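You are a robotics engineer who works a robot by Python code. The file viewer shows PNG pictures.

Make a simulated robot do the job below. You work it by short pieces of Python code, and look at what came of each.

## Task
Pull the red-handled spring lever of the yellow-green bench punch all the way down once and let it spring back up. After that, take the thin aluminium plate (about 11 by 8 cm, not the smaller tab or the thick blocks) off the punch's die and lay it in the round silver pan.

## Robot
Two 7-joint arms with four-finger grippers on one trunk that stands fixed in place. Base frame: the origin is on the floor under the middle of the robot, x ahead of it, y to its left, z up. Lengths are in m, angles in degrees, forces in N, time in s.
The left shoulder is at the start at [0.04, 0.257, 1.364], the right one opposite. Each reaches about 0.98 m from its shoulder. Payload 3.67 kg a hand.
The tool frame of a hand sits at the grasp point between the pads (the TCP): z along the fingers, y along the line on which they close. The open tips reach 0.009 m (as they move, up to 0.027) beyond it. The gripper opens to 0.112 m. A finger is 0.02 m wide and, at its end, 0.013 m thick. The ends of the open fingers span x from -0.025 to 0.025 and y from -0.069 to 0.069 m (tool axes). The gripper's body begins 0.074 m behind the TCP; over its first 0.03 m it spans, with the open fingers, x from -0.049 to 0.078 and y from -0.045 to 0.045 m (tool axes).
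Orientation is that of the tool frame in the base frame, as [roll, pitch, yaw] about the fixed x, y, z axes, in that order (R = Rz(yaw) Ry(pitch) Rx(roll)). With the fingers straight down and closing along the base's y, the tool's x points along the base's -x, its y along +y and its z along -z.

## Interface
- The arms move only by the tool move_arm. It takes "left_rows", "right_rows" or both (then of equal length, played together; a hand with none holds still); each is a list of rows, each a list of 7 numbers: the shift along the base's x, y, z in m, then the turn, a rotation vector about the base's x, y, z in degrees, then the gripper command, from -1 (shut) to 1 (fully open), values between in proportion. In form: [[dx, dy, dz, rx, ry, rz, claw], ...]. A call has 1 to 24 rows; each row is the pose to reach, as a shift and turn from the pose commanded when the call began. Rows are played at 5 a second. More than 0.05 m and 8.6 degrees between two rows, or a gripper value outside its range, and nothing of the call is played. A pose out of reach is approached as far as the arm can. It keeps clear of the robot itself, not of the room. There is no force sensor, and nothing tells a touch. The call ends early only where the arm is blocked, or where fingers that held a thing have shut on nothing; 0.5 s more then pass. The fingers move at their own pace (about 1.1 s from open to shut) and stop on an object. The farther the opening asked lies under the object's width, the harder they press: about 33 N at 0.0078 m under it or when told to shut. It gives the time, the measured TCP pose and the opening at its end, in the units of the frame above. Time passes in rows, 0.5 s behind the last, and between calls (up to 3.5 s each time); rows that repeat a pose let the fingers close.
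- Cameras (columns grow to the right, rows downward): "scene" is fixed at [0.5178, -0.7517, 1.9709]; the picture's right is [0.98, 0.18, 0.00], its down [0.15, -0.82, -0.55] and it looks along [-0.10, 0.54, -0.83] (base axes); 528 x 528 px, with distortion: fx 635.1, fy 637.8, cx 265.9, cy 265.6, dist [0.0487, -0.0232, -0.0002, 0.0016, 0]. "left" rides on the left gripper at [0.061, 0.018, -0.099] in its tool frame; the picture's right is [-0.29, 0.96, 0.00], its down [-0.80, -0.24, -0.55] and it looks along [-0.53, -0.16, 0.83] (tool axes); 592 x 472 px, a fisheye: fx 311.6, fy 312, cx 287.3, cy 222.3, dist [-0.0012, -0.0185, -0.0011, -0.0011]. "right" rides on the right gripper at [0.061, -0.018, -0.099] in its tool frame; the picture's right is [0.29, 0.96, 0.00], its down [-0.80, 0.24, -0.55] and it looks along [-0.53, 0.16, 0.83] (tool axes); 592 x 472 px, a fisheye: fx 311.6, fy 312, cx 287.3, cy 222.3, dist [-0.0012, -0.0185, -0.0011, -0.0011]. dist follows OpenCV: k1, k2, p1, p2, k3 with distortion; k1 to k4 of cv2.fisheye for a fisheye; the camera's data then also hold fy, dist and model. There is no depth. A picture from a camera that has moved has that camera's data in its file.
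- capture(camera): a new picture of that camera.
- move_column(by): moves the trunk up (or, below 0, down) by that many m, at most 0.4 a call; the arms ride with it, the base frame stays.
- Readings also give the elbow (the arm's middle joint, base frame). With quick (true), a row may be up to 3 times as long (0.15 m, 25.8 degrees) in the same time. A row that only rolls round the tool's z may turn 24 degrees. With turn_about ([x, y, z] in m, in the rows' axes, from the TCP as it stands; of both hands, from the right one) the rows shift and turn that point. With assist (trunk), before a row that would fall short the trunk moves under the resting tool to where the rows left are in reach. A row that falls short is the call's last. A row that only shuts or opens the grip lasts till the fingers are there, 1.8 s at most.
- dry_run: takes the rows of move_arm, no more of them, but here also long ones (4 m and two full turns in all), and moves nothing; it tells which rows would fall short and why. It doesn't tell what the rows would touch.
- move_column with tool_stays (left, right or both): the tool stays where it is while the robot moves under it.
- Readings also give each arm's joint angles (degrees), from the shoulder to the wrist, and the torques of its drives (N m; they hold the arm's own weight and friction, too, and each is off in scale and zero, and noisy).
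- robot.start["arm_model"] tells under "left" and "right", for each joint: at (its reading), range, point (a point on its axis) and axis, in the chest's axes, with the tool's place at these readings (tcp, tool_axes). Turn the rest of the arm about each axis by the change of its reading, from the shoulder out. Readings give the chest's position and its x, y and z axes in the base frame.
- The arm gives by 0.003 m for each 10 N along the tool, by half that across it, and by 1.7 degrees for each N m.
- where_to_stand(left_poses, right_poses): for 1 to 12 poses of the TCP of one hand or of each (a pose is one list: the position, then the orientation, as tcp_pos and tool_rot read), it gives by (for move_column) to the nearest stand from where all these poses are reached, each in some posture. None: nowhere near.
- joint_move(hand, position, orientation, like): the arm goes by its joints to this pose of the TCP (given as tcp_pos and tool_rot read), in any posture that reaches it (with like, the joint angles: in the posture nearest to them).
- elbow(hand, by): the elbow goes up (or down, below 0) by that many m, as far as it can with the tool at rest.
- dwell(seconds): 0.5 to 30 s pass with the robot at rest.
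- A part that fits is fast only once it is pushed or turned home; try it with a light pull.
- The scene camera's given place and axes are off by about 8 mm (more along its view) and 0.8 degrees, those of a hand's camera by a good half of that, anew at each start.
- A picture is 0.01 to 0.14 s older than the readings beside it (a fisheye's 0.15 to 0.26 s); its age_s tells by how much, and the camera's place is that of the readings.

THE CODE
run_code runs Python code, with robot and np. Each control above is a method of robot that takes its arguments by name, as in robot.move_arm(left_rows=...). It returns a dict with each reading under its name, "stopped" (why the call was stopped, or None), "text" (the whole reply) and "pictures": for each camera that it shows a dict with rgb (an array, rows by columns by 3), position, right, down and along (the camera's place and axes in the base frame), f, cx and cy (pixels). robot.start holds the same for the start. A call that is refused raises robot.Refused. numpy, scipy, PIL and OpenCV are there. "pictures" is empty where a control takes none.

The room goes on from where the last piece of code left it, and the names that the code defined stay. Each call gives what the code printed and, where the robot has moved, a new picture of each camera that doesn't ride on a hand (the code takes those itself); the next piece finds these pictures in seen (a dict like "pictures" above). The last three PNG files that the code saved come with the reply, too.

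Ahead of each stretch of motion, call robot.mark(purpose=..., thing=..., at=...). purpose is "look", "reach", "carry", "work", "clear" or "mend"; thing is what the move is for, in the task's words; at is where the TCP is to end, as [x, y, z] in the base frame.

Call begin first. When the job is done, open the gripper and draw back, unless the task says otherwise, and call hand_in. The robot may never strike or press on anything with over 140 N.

Request:
begin()

```text
The code runs in /workdir/runs/start0.
t: 0.0
left_tcp_pos: [0.3475, -0.0558, 1.5317]
left_tool_rot: [-180.0, -0.1, -179.9]
left_gripper_width: 0.112
left_joint angles: [130.0, 14.1, -75.8, 88.4, -49.1, 110.9, -92.7]
left_joint torques: [15.77, 8.1, 9.97, -8.26, 0.07, 0.11, 0.06]
left_elbow: [0.3012, 0.3122, 1.595]
right_tcp_pos: [0.2781, -0.3316, 1.5264]
right_tool_rot: [179.9, -0.1, -180.0]
right_gripper_width: 0.1121
right_joint angles: [24.0, 125.6, 24.6, 115.6, -33.3, 112.4, -142.0]
right_joint torques: [5.11, 9.84, 7.85, -7.96, -0.1, 0.02, -0.18]
right_elbow: [-0.0185, -0.532, 1.5722]
trunk travel left (down, up): [-0.484, 0.03]
chest position: [0.0041, -0.0014, 1.3632]
chest axes: [[1.0, 0.0004, -0.0028], [-0.0004, 1.0, 0.0016], [0.0028, -0.0016, 1.0]]
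at 0 s; pictures: scene
```

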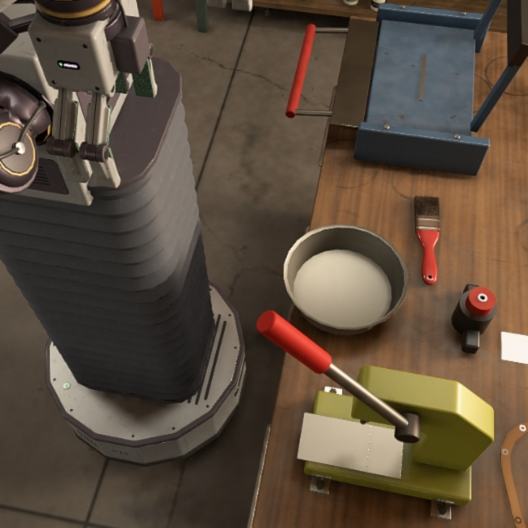

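```python
from PIL import Image
import cv2, json
print(robot.start.keys())
print(robot.start['arm_model'])
pics={}
for c in ['scene','left','right']:
    r=robot.capture(camera=c)
    p=r['pictures'][c]; pics[c]=p
    print({k:v for k,v in p.items() if k!='rgb'})
    Image.fromarray(p['rgb']).resize((p['rgb'].shape[1]*2,p['rgb'].shape[0]*2),Image.LANCZOS).save(c+'.png')
print(r['text'])
```

```text
dict_keys(['stopped', 'text', 't', 'left_tcp_pos', 'left_tool_rot', 'left_gripper_width', 'left_joint angles', 'left_joint torques', 'left_elbow', 'right_tcp_pos', 'right_tool_rot', 'right_gripper_width', 'right_joint angles', 'right_joint torques', 'right_elbow', 'trunk travel left (down, up)', 'chest position', 'chest axes', 'pictures', 'arm_model'])
{'left': {'at': [129.98, 14.05, -75.76, 88.36, -49.06, 110.89, -92.68], 'range': [[-66.0, 170.0], [-23.0, 147.0], [-147.0, 147.0], [2.0, 144.0], [-164.0, 164.0], [-115.0, 115.0], [-172.0, 172.0]], 'point': [[0.0361, 0.1833, 0.0007], [0.0361, 0.2587, 0.0006], [0.1143, 0.2844, 0.0665], [0.2975, 0.314, 0.2313], [0.3269, 0.2036, 0.2971], [0.3384, -0.0497, 0.3947], [0.3387, -0.0498, 0.3397]], 'axis': [[0.0, -1.0, 0.0016], [-0.6447, 0.0012, 0.7645], [-0.7416, -0.2438, -0.625], [0.6705, -0.2398, -0.7021], [-0.0425, 0.9323, -0.3591], [0.9989, 0.0473, 0.0045], [-0.0046, 0.0024, 1.0]], 'slides': [False, False, False, False, False, False, False], 'tcp': [0.3395, -0.0502, 0.1732], 'tool_axes': [[-1.0, -0.0006, -0.0046], [-0.0006, 1.0, -0.0024], [0.0046, -0.0024, -1.0]]}, 'right': {'at': [24.01, 125.62, 24.62, 115.55, -33.31, 112.43, -141.98], 'range': [[-66.0, 170.0], [-23.0, 147.0], [-147.0, 147.0], [2.0, 144.0], [-164.0, 164.0], [-115.0, 115.0], [-172.0, 172.0]], 'point': [[0.0361, -0.1789, 0.0013], [0.0361, -0.2543, 0.0014], [0.011, -0.34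, 0.0576], [-0.0253, -0.5319, 0.2107], [0.0702, -0.4793, 0.2848], [0.2674, -0.3244, 0.3893], [0.2677, -0.3245, 0.3343]], 'axis': [[0.0, -1.0, 0.0016], [-0.9123, -0.0007, -0.4094], [-0.2385, -0.812, 0.5327], [-0.6826, 0.5303, 0.5028], [0.7261, 0.5701, 0.3844], [-0.616, 0.7878, -0.0049], [0.0055, -0.002, -1.0]], 'slides': [False, False, False, False, False, False, False], 'tcp': [0.2687, -0.3248, 0.1678], 'tool_axes': [[-1.0, 0.0, -0.0055], [0.0, 1.0, -0.002], [0.0055, -0.002, -1.0]]}}
{'position': array([ 0.5178, -0.7517,  1.9709]), 'right': array([0.9839, 0.1785, 0.    ]), 'down': array([ 0.1489, -0.8209, -0.5513]), 'along': array([-0.0984,  0.5425, -0.8343]), 'f': 635.1, 'cx': 265.9, 'cy': 265.6, 'fy': 637.8, 'dist': array([ 0.0487, -0.0232, -0.0002,  0.0016,  0.    ]), 'model': 'radial', 'age_s': 0.022}
{'position': array([ 0.2856, -0.0381,  1.6336]), 'right': array([0.2856, 0.9583, 0.0015]), 'down': array([ 0.7983, -0.2388,  0.5529]), 'along': array([ 0.5302, -0.1567, -0.8333]), 'f': 311.6, 'cx': 287.3, 'cy': 222.3, 'fy': 312.0, 'dist': array([-0.0012, -0.0185, -0.0011, -0.0011]), 'model': 'fisheye', 'age_s': 0.201}
{'position': array([ 0.2167, -0.348 ,  1.6268]), 'right': array([-2.885e-01,  9.575e-01,  5.000e-04]), 'down': array([0.797 , 0.2399, 0.5543]), 'along': array([ 0.5305,  0.1604, -0.8323]), 'f': 311.6, 'cx': 287.3, 'cy': 222.3, 'fy': 312.0, 'dist': array([-0.0012, -0.0185, -0.0011, -0.0011]), 'model': 'fisheye', 'age_s': 0.216}
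taken
at 0 s; pictures: scene.png, left.png, right.png
```

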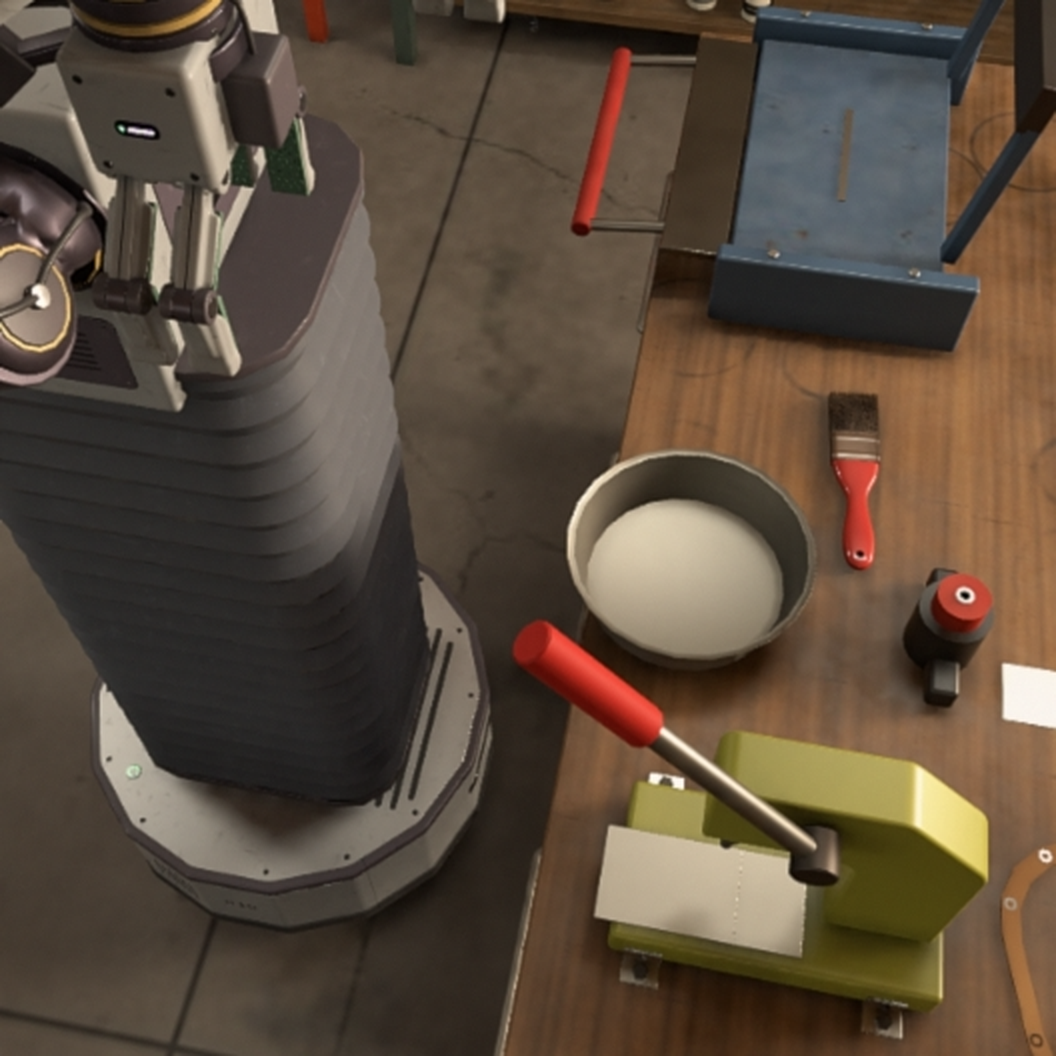

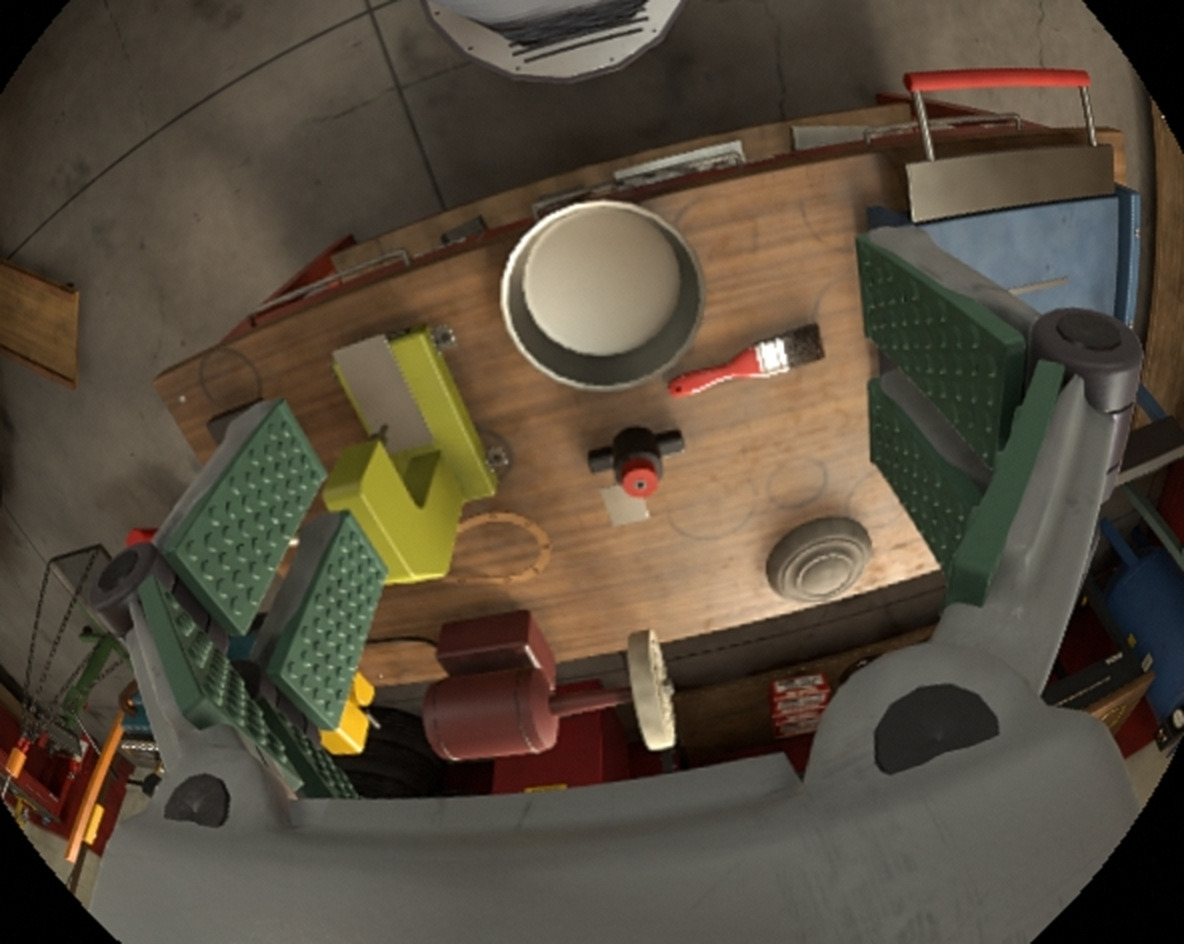

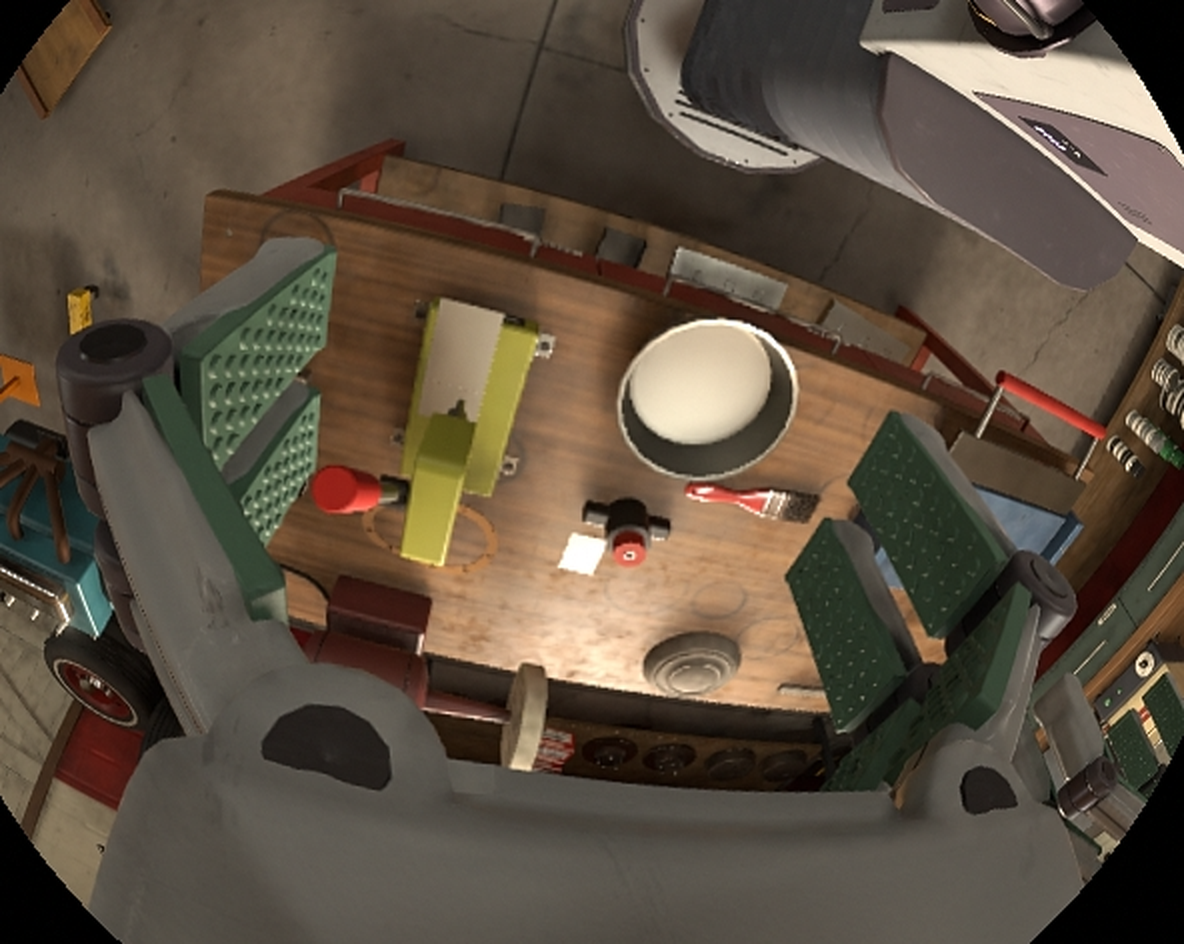

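```python
from scipy.spatial.transform import Rotation as Rot
from scipy.optimize import least_squares
from PIL import ImageDraw
def K(p): return np.array([[p['f'],0,p['cx']],[0,p['fy'],p['cy']],[0,0,1.]])
def Rc(p):
    M=np.array([p['right'],p['down'],p['along']]).T
    u,s,vt=np.linalg.svd(M); return u@vt
def ray(p,uv):
    pt=np.array(uv,float).reshape(1,1,2)
    if p['model']=='fisheye': n=cv2.fisheye.undistortPoints(pt,K(p),np.array(p['dist'],float))
    else: n=cv2.undistortPoints(pt,K(p),np.array(p['dist'],float))
    d=Rc(p)@np.array([*n.ravel(),1.]); return np.array(p['position']),d/np.linalg.norm(d)
def proj(p,X):
    X=np.array(X,float).reshape(-1,3)
    c=((X-p['position'])@Rc(p)).reshape(-1,1,3)
    if p['model']=='fisheye': uv,_=cv2.fisheye.projectPoints(c,np.zeros(3),np.zeros(3),K(p),np.array(p['dist'],float))
    else: uv,_=cv2.projectPoints(c,np.zeros(3),np.zeros(3),K(p),np.array(p['dist'],float))
    return uv.reshape(-1,2)
def tri(obs):
    A=np.zeros((3,3));b=np.zeros(3);rs=[]
    for p,uv in obs:
        o,d=ray(p,uv);M=np.eye(3)-np.outer(d,d);A+=M;b+=M@o;rs.append((o,M))
    X=np.linalg.solve(A,b); return X.round(4),[round(float(np.linalg.norm(M@(X-o))),4) for o,M in rs]
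def hit(p,uv,v,ax=2):
    o,d=ray(p,uv); return (o+d*(v-o[ax])/d[ax]).round(4)
def crop(p,box,name,s=6,pts=None,step=10):
    x0,y0,x1,y1=box
    im=Image.fromarray(p['rgb']).crop(box).resize(((x1-x0)*s,(y1-y0)*s),Image.BICUBIC)
    d=ImageDraw.Draw(im)
    for x in range((x0+step-1)//step*step,x1,step):
        X=(x-x0+.5)*s; d.line([X,0,X,8],fill='cyan'); d.text((X-8,10),str(x),fill='cyan')
    for y in range((y0+step-1)//step*step,y1,step):
        Y=(y-y0+.5)*s; d.line([0,Y,8,Y],fill='cyan'); d.text((10,Y-5),str(y),fill='cyan')
    if pts is not None:
        for u,v in pts:
            X=(u-x0+.5)*s;Y=(v-y0+.5)*s; d.ellipse([X-2,Y-2,X+2,Y+2],fill='blue')
    im.save(name)
P0=pics
crop(P0['scene'],(240,290,520,528),'a.png',4)
crop(P0['left'],(140,140,280,310),'b.png',6)
crop(P0['right'],(140,130,300,300),'c.png',6)
```

```text
at 0 s; pictures: a.png, b.png, c.png
```

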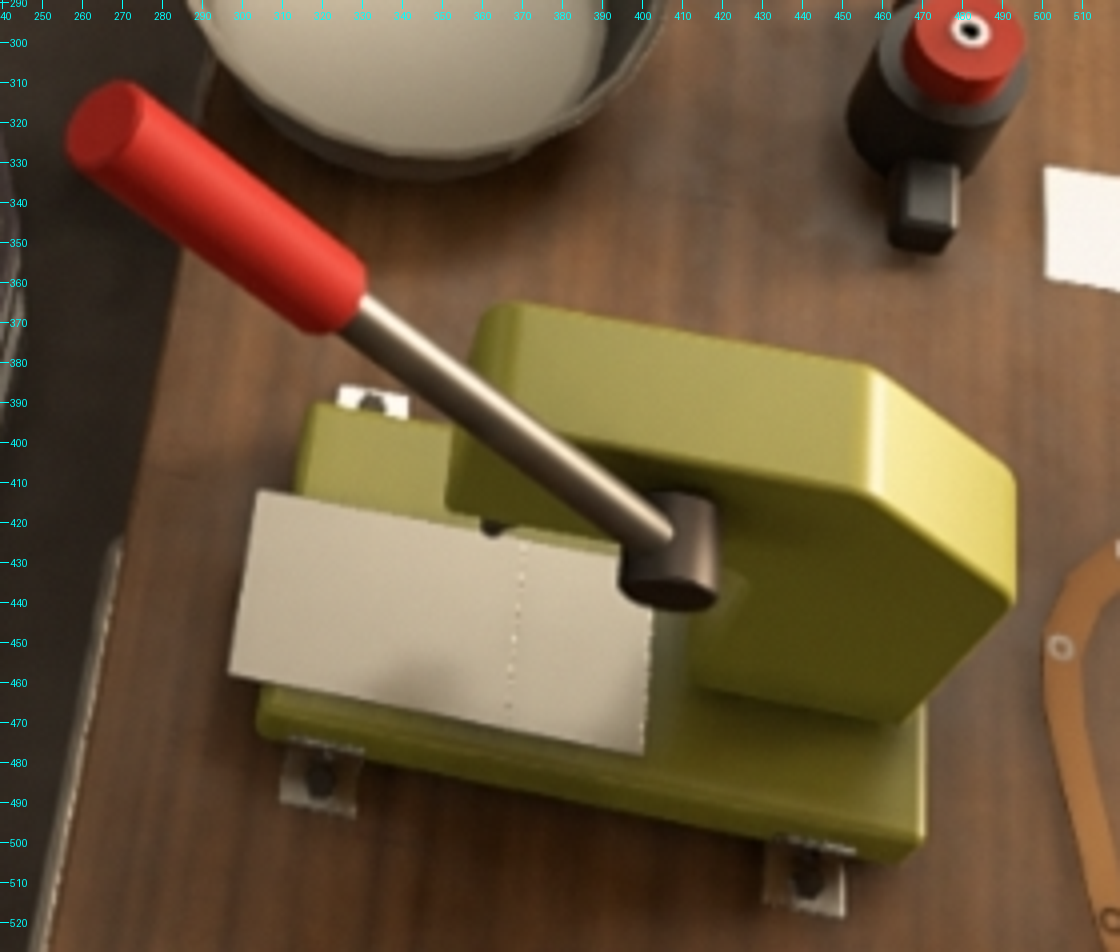

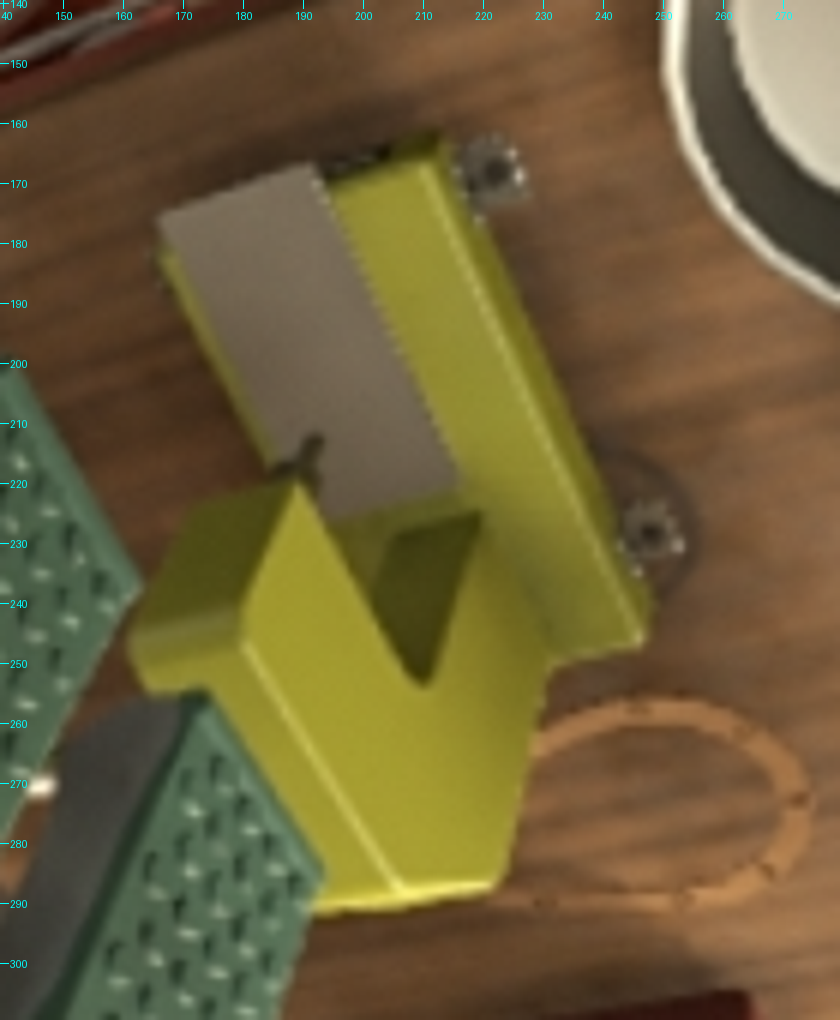

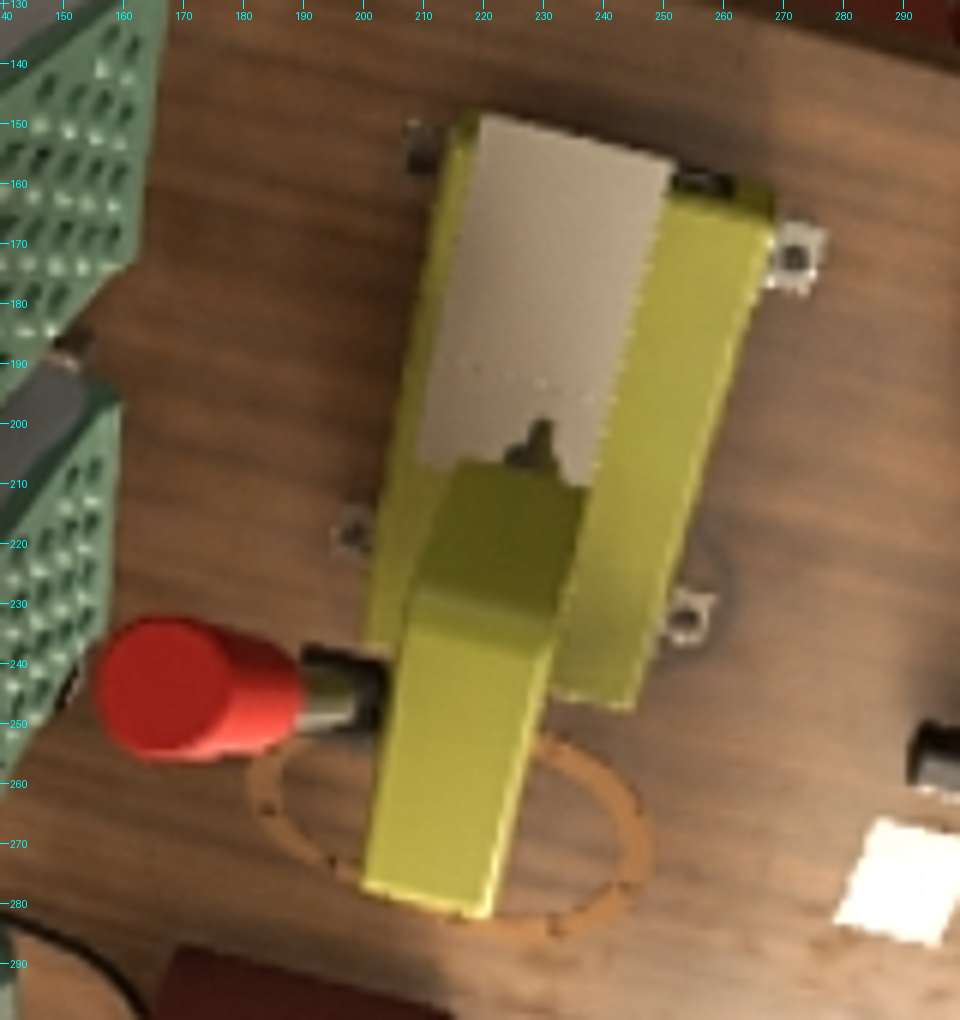

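```python
S,L,R_=P0['scene'],P0['left'],P0['right']
def s_(x,y): return (240+x/4-.5,290+y/4-.5)
def l_(x,y): return (140+x/6-.5,140+y/6-.5)
def r_(x,y): return (140+x/6-.5,130+y/6-.5)
pts={
'plate_nearL':[(S,s_(258,490)),(L,l_(312,162)),(R_,r_(675,161))],
'plate_nearR':[(S,s_(229,673)),(L,l_(157,217)),(R_,r_(482,114))],
'plate_farR':[(S,s_(642,754)),(R_,r_(413,464))],
'bolt_nearL':[(S,s_(372,405)),(L,l_(494,172)),(R_,r_(794,258))],
'bolt_nearR':[(S,s_(320,778)),(R_,r_(422,155))],
'bolt_farR':[(S,s_(808,880)),(R_,r_(353,533))],
'bolt_farL':[(L,l_(650,532)),(R_,r_(688,619))],
'handle_tip':[(S,s_(106,125)),(R_,r_(163,683))],
'headtop_backL':[(S,s_(876,367)),(L,l_(404,890)),(R_,r_(490,915))],
'headtop_backR':[(S,s_(870,492)),(R_,r_(363,885))],
'redcap':[(S,(482,297.3)),(L,(320,242)),(R_,(314.3,277.3))],
'brushhole':[(S,(429.5,276.5)),(L,(338.5,194.5)),(R_,(347,245.5))],
}
for k,v in pts.items(): print(k,*tri(v))
```

```text
plate_nearL [ 0.5077 -0.353   0.9231] [0.004, 0.0045, 0.0037]
plate_nearR [ 0.5076 -0.4327  0.9244] [0.0036, 0.0041, 0.0026]
plate_farR [ 0.681  -0.4312  0.918 ] [0.0012, 0.0012]
bolt_nearL [ 0.5516 -0.2917  0.8872] [0.0049, 0.0055, 0.0029]
bolt_nearR [ 0.5533 -0.4563  0.8782] [0.0023, 0.0023]
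bolt_farR [ 0.7552 -0.4582  0.8793] [0.0001, 0.0001]
bolt_farL [ 0.7371 -0.2892  0.905 ] [0.0008, 0.0008]
handle_tip [ 0.4584 -0.4217  1.3545] [0.0005, 0.0005]
headtop_backL [ 0.7152 -0.3535  1.1463] [0.0024, 0.0029, 0.0046]
headtop_backR [ 0.7165 -0.3985  1.1438] [0.0019, 0.0019]
redcap [ 0.7976 -0.0947  0.9676] [0.0025, 0.003, 0.0046]
brushhole [ 0.7152 -0.0139  0.8892] [0.0036, 0.0047, 0.0056]
at 0 s; pictures: none, as the robot has not moved
```

```python
for y in (-0.415,-0.42,-0.425):
    print(y,'tip',hit(S,s_(106,125),y,1),'handle base',hit(S,s_(330,296),y,1),'rod end',hit(S,s_(660,532),y,1))
for y in (-0.43,-0.435,-0.44):
    print('hub face',hit(S,s_(667,587),y,1),hit(S,s_(618,575),y,1),hit(S,s_(718,598),y,1))
print('seam',hit(S,s_(524,546),0.922),hit(S,s_(508,707),0.922))
print('plate',hit(S,s_(258,490),0.922),hit(S,s_(229,673),0.922),hit(S,s_(642,754),0.922))
print('base', hit(S,s_(258,715),0.905),hit(S,s_(312,402),0.905),hit(S,s_(925,838),0.905))
crop(P0['scene'],(270,210,430,350),'a.png',6)
crop(P0['left'],(230,80,380,210),'b.png',6)
crop(P0['right'],(290,140,420,260),'c.png',6)
```

```text
-0.415 tip [ 0.4568 -0.415   1.3411] handle base [ 0.5265 -0.415   1.2555] rod end [ 0.6518 -0.415   1.1129]
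-0.42 tip [ 0.4577 -0.42    1.3505] handle base [ 0.5263 -0.42    1.2661] rod end [ 0.6498 -0.42    1.1256]
-0.425 tip [ 0.4586 -0.425   1.3598] handle base [ 0.5262 -0.425   1.2767] rod end [ 0.6479 -0.425   1.1384]
hub face [ 0.6569 -0.43    1.1023] [ 0.6396 -0.43    1.1053] [ 0.6747 -0.43    1.1006]
hub face [ 0.6548 -0.435   1.1158] [ 0.6377 -0.435   1.1188] [ 0.6723 -0.435   1.1141]
hub face [ 0.6526 -0.44    1.1293] [ 0.6359 -0.44    1.1322] [ 0.6698 -0.44    1.1277]
seam [ 0.6257 -0.3567  0.922 ] [ 0.625  -0.4247  0.922 ]
plate [ 0.5118 -0.3529  0.922 ] [ 0.5112 -0.4319  0.922 ] [ 0.6796 -0.4334  0.922 ]
base [ 0.5255 -0.4415  0.905 ] [ 0.5294 -0.3021  0.905 ] [ 0.7952 -0.4402  0.905 ]
at 0 s; pictures: a.png, b.png, c.png
```

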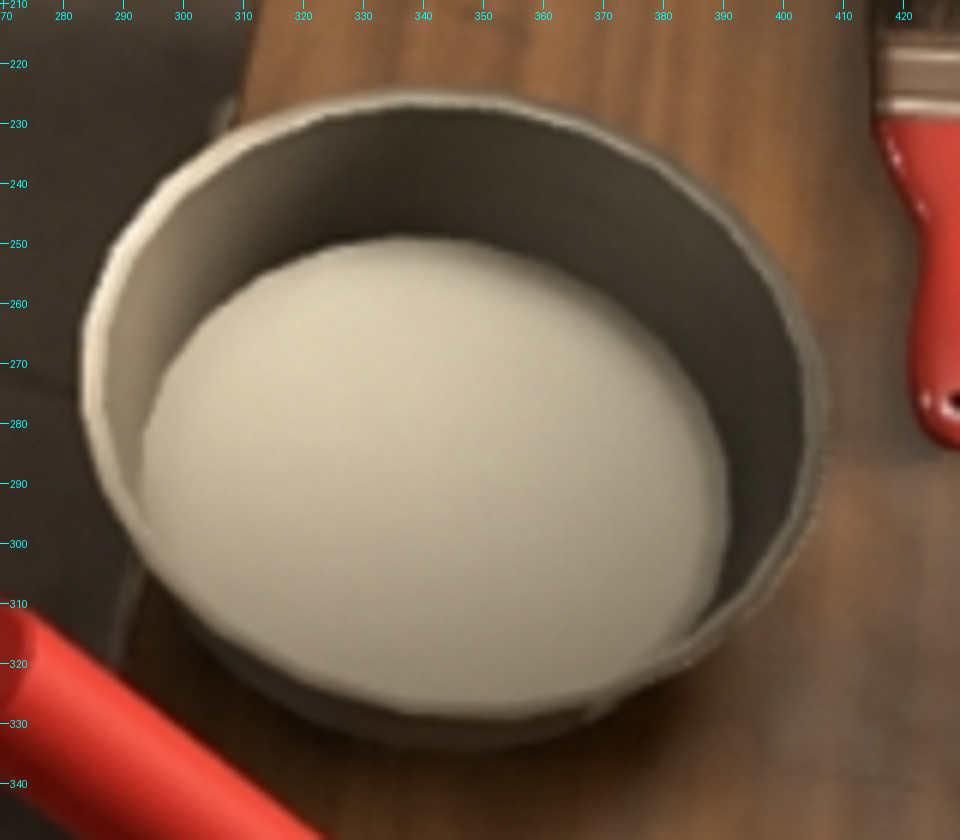

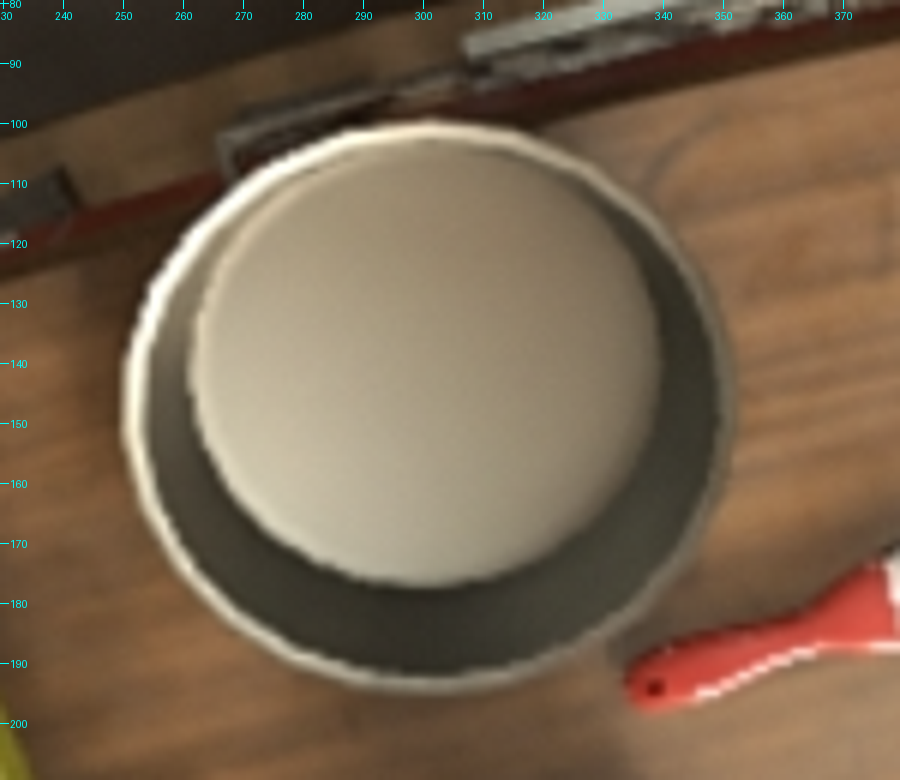

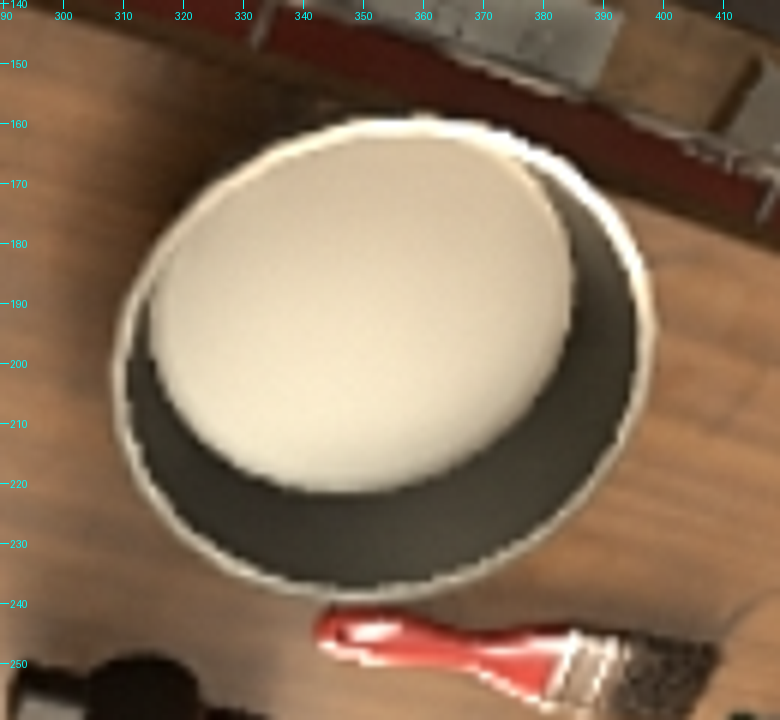

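```python
def cv(o,s,l): return [(o[0]+x/s-.5,o[1]+y/s-.5) for x,y in l]
rim=[(S,cv((270,210),6,[(90,370),(125,250),(235,140),(420,97),(600,135),(730,220),(812,400),(790,530),(690,645),(480,712),(330,685),(200,615),(120,505)])),
(L,cv((230,80),6,[(133,400),(160,290),(260,175),(430,128),(590,180),(690,280),(728,400),(690,540),(600,635),(430,685),(280,645),(170,535)])),
(R_,cv((290,140),6,[(118,380),(160,255),(270,160),(420,125),(550,162),(625,250),(645,350),(590,485),(480,565),(350,595),(220,555),(140,470)]))]
bot=[(S,cv((270,210),6,[(143,460),(175,360),(270,272),(410,236),(560,270),(670,355),(728,490),(712,600)])),
(L,cv((230,80),6,[(190,380),(225,480),(310,555),(430,587),(560,540),(640,450),(660,350),(620,230)])),
(R_,cv((290,140),6,[(150,320),(180,410),(260,475),(350,492),(470,450),(550,360),(573,270),(550,195)]))]
def fitc(data,x0):
    def f(x):
        return np.array([np.linalg.norm(hitx(p,uv,x[2])[:2]-x[:2])-x[3] for p,l in data for uv in l])
    r=least_squares(f,x0); return r.x.round(4),np.abs(r.fun).mean()
def hitx(p,uv,v,ax=2):
    o,d=ray(p,uv); return (o+d*(v-o[ax])/d[ax])
print(fitc(rim,[.56,-.1,.95,.11]),fitc(bot,[.56,-.1,.89,.1]))
print('table edge',hit(S,(310,225),.88),hit(S,(253,525),.88))
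def rot(z,x):
    z=np.array(z,float);z/=np.linalg.norm(z);x=np.array(x,float);x-=z*(x@z);x/=np.linalg.norm(x)
    return Rot.from_matrix(np.array([x,np.cross(z,x),z]).T)
def rpy(R): return R.as_euler('xyz',degrees=True)
```

```text
(array([ 0.5436, -0.0745,  0.9431,  0.1161]), np.float64(0.0033023704056453548)) (array([ 0.5446, -0.0736,  0.8821,  0.0984]), np.float64(0.0033973760557741827))
table edge [0.4637 0.0769 0.88  ] [ 0.4576 -0.5378  0.88  ]
at 0 s; pictures: none, as the robot has not moved
```

```python
st=robot.start
cmd={'p':np.array(st['right_tcp_pos']),'R':Rot.from_euler('xyz',st['right_tool_rot'],degrees=True),'g':1.0}
def down(t,yaw=0): # fingers tilted forward by t deg
    t=np.radians(t); return Rot.from_euler('z',yaw,degrees=True)*rot([np.sin(t),0,-np.cos(t)],[-np.cos(t),0,-np.sin(t)])
def claw(w): return float(np.clip(2*w/0.112-1,-1,1))
def rows_of(poses):
    return [[*map(float,np.array(p)-cmd['p']),*map(float,(R*cmd['R'].inv()).as_rotvec(degrees=True)),float(g)] for p,R,g in poses]
piv=np.array([0.655,-0.421,1.12]);a0=49.8
def lever(a,r): a=np.radians(a); return piv+r*np.array([-np.cos(a),0,np.sin(a)])
for t0 in (-20,-10,0):
    ps=[(lever(a0,.26)+[0,0,.08],down(t0),.3)]+[(lever(a,.26),down(t0+a0-a),-1) for a in np.arange(a0,-41,-10)]
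    r=robot.dry_run(right_rows=rows_of(ps)); print(t0,r['text'])
```

```text
-20 right hand would fall short: row 7, 8, 10, 11 (row 7: joint 4 at its end (1 is at the shoulder); short by 0.004 m and 1.0 degrees; another posture of the arm reaches the last pose; with assist the robot looks for a place from which the rows are in reach)
-10 right hand would fall short: row 6, 7, 8, 9, 10, 11 (row 6: joint 4 at its end (1 is at the shoulder); short by 0.004 m and 1.0 degrees; another posture of the arm reaches the last pose; with assist the robot looks for a place from which the rows are in reach)
0 right hand would fall short: row 6, 7, 8, 9, 10, 11 (row 6: joint 4 at its end (1 is at the shoulder); short by 0.037 m and 8.0 degrees; another posture of the arm reaches the last pose; with assist the robot looks for a place from which the rows are in reach)
at 0 s; pictures: scene
```

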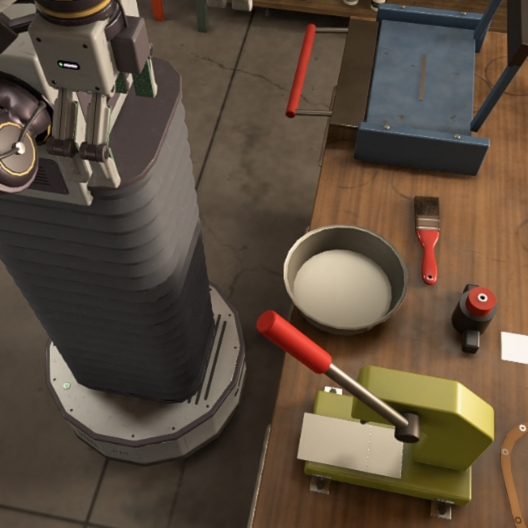

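```python
def Rlev(a,t0,phi):
    u=np.array([-np.cos(np.radians(a0)),0,np.sin(np.radians(a0))])
    return Rot.from_euler('y',-(a0-a),degrees=True)*Rot.from_rotvec(u*phi,degrees=True)*down(t0)
print(rpy(Rlev(0,0,0)),rpy(down(a0)))
for r0,t0,phi in [(.245,-20,0),(.245,-25,0),(.245,-30,0),(.245,-35,0),(.25,-20,15),(.25,-20,25),(.25,-10,25)]:
    R0=Rlev(a0,t0,phi); z=R0.as_matrix()[:,2]
    ps=[(lever(a0,r0)-.07*z,R0,.3)]+[(lever(a,r0),Rlev(a,t0,phi),-1) for a in np.arange(a0,-41,-10)]
    r=robot.dry_run(right_rows=rows_of(ps)); print(r0,t0,phi,z.round(2),r['text'])
print(r.keys())
```

```text
[180.   49.8 180. ] [180.   49.8 180. ]
0.245 -20 0 [-0.34  0.   -0.94] every row is in reach
0.245 -25 0 [-0.42  0.   -0.91] every row is in reach
0.245 -30 0 [-0.5   0.   -0.87] every row is in reach
0.245 -35 0 [-0.57  0.   -0.82] right hand would fall short: row 1 (row 1: joint 2, 6, 7 at its end (1 is at the shoulder); short by 0.016 m and 2.0 degrees; another posture of the arm reaches the last pose; with assist the robot looks for a place from which the rows are in reach)
0.25 -20 15 [-0.32 -0.22 -0.92] right hand would fall short: row 7, 8, 9, 10, 11 (row 7: joint 4 at its end (1 is at the shoulder); short by 0.026 m and 6.0 degrees; another posture of the arm reaches the last pose; with assist the robot looks for a place from which the rows are in reach)
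0.25 -20 25 [-0.28 -0.37 -0.89] right hand would fall short: row 7, 8, 9, 10, 11 (row 7: joint 4 at its end (1 is at the shoulder); short by 0.042 m and 10.0 degrees; another posture of the arm reaches the last pose; with assist the robot looks for a place from which the rows are in reach)
0.25 -10 25 [-0.12 -0.32 -0.94] right hand would fall short: row 6, 7, 8, 9, 10, 11 (row 6: joint 4 at its end (1 is at the shoulder); short by 0.032 m and 7.0 degrees; another posture of the arm reaches the last pose; with assist the robot looks for a place from which the rows are in reach)
dict_keys(['stopped', 'text', 'right hand would fall short', 'pictures'])
at 0 s; pictures: scene
```

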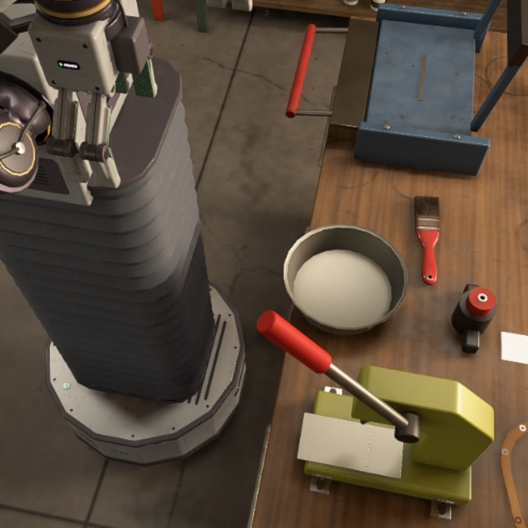

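```python
from scipy.spatial.transform import Slerp
from math import comb
log=[]
def play(poses,**kw):
    r=robot.move_arm(right_rows=rows_of(poses),**kw)
    cmd.update(p=np.array(poses[-1][0]),R=poses[-1][1],g=poses[-1][2])
    log.append(r)
    print('stopped:',r['stopped'],'| cmd',cmd['p'].round(4),rpy(cmd['R']).round(1),'| tcp',r['right_tcp_pos'],r['right_tool_rot'],'w',r['right_gripper_width'])
    print(' q',r['right_joint angles'],'tau',r['right_joint torques'])
    return r
def bez(ctrl,R1,g1,n,p0=None,R0=None,g0=None):
    P=[cmd['p'] if p0 is None else p0]+[np.array(c,float) for c in ctrl]; m=len(P)-1
    R0=cmd['R'] if R0 is None else R0; g0=cmd['g'] if g0 is None else g0
    sl=Slerp([0,1],Rot.concatenate([R0,R1])); out=[]
    for i in range(1,n+1):
        t=i/n; s=t*t*(3-2*t)
        out.append((sum(comb(m,k)*s**k*(1-s)**(m-k)*P[k] for k in range(m+1)),sl(s),g0+(g1-g0)*s))
    return out
r0,t0=0.25,-25
Rg=down(t0); zg=Rg.as_matrix()[:,2]
pre=lever(a0,r0)-0.075*zg
ps=bez([[0.50,-0.421,1.48],pre],Rg,claw(0.075),14)
print(robot.dry_run(right_rows=rows_of(ps))['text'])
robot.mark(purpose='reach',thing='red-handled spring lever',at=lever(a0,r0).tolist())
r=play(ps)
P1={c:robot.capture(camera=c)['pictures'][c] for c in ['right','left']}
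def save(p,n,s=2): Image.fromarray(p['rgb']).resize((p['rgb'].shape[1]*s,p['rgb'].shape[0]*s),Image.LANCZOS).save(n)
crop(P1['right'],(0,0,592,472),'a.png',2,pts=proj(P1['right'],[lever(a0,x) for x in (0,.1,.195,.25,.304)]),step=50)
save(P1['left'],'b.png')
```

```text
every row is in reach
stopped: None | cmd [ 0.5253 -0.421   1.3789] [ 180.  -25. -180.] | tcp [0.524, -0.4177, 1.3799] [-179.9, -24.9, 180.0] w 0.0757
 q [-33.6, 138.1, 31.6, 76.3, -44.3, 112.4, -166.2] tau [21.35, 9.01, 10.97, -6.49, -0.02, 0.74, -0.1]
at 4 s; pictures: scene, a.png, b.png
```

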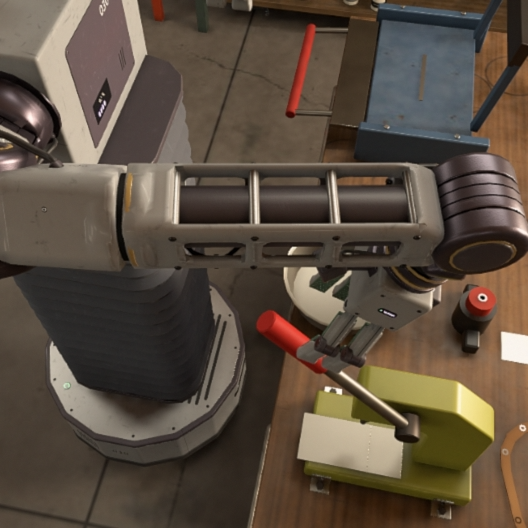

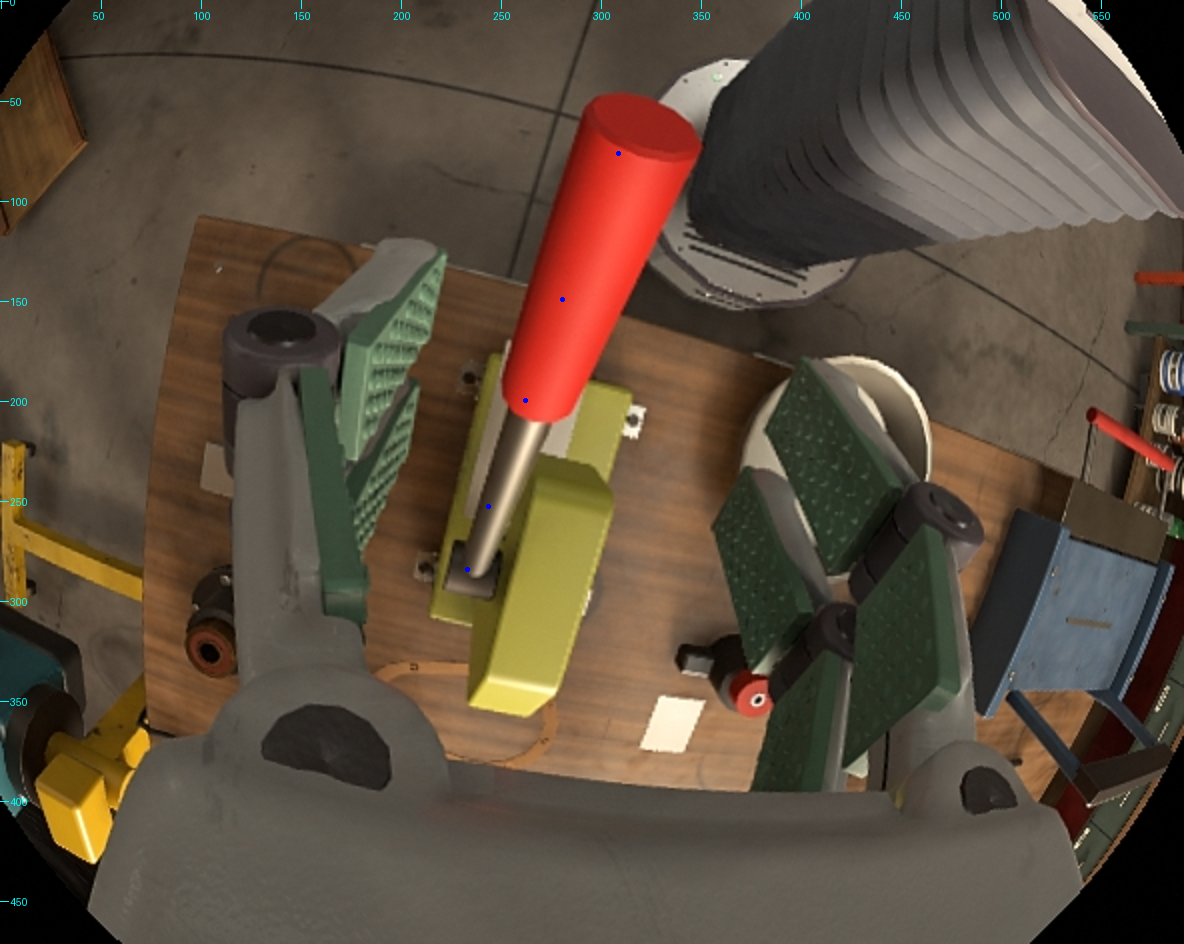

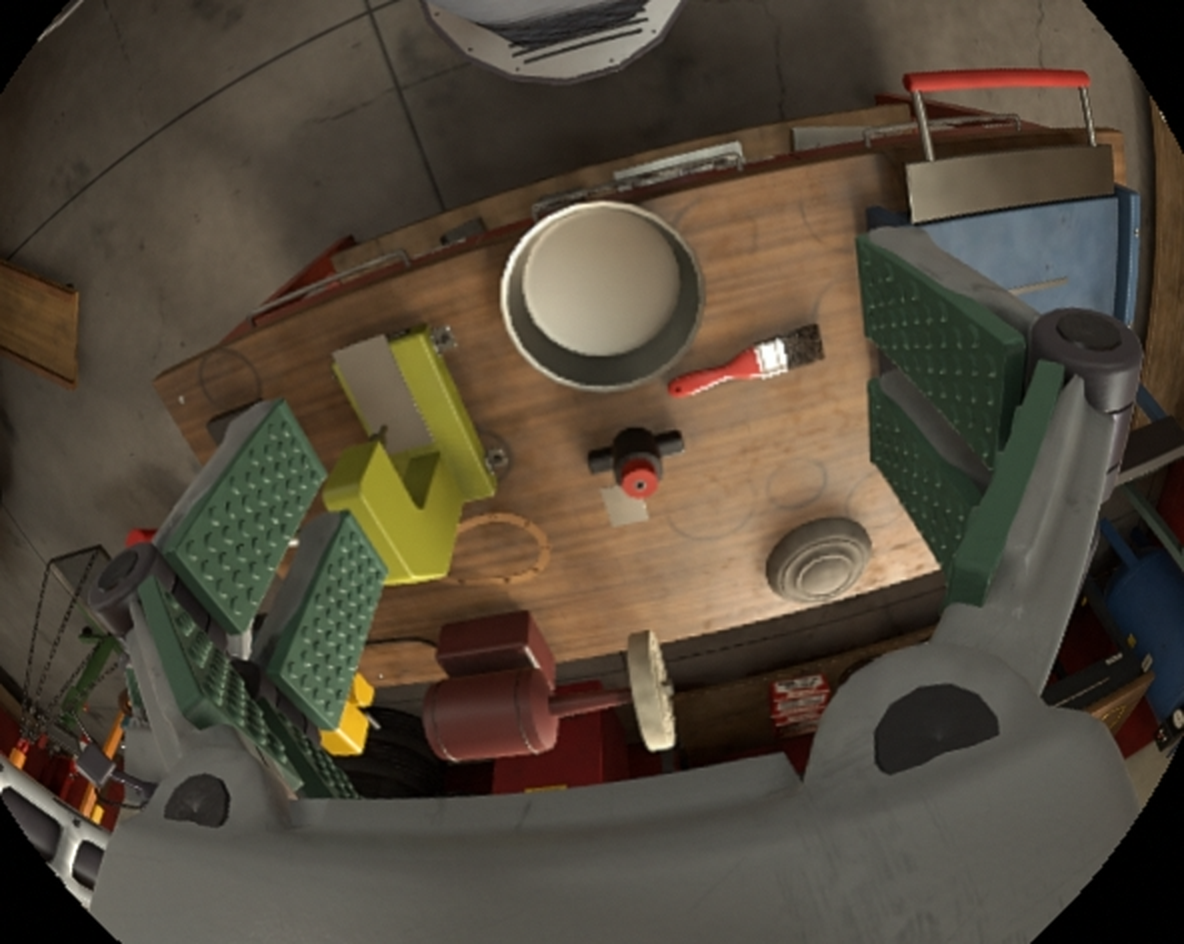

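```python
R1=P1['right']
print({k:v for k,v in R1.items() if k!='rgb'}); print(r['text'])
crop(R1,(190,160,400,380),'a.png',5)
crop(R1,(240,30,370,110),'b.png',6)
crop(R_,(80,100,520,380),'c.png',3,step=20)
```

```text
{'position': array([ 0.5103, -0.436 ,  1.497 ]), 'right': array([-0.2633,  0.9571,  0.1213]), 'down': array([0.9559, 0.2418, 0.1669]), 'along': array([ 0.1304,  0.1598, -0.9785]), 'f': 311.6, 'cx': 287.3, 'cy': 222.3, 'fy': 312.0, 'dist': array([-0.0012, -0.0185, -0.0011, -0.0011]), 'model': 'fisheye', 'age_s': 0.218}
t: 4.0
left_tcp_pos: [0.3473, -0.0558, 1.5317]
left_tool_rot: [179.9, -0.1, -179.9]
left_gripper_width: 0.112
left_joint angles: [130.1, 14.1, -75.6, 88.6, -48.9, 110.9, -92.4]
left_joint torques: [15.83, 8.64, 9.97, -7.91, 0.03, 0.08, 0.03]
left_elbow: [0.3021, 0.3086, 1.5945]
right_tcp_pos: [0.524, -0.4177, 1.3799]
right_tool_rot: [-179.9, -24.9, 180.0]
right_gripper_width: 0.0757
right_joint angles: [-33.6, 138.1, 31.6, 76.3, -44.3, 112.4, -166.2]
right_joint torques: [21.35, 9.01, 10.97, -6.49, -0.02, 0.74, -0.1]
right_elbow: [0.2159, -0.4776, 1.5741]
right joints allow a turn about the tool's z of: [340.0, 0.0]
trunk travel left (down, up): [-0.484, 0.03]
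chest position: [0.0064, -0.0013, 1.3633]
chest axes: [[1.0, 0.0, -0.0043], [0.0, 1.0, 0.0017], [0.0043, -0.0017, 1.0]]
at 4 s; pictures: a.png, b.png, c.png
```

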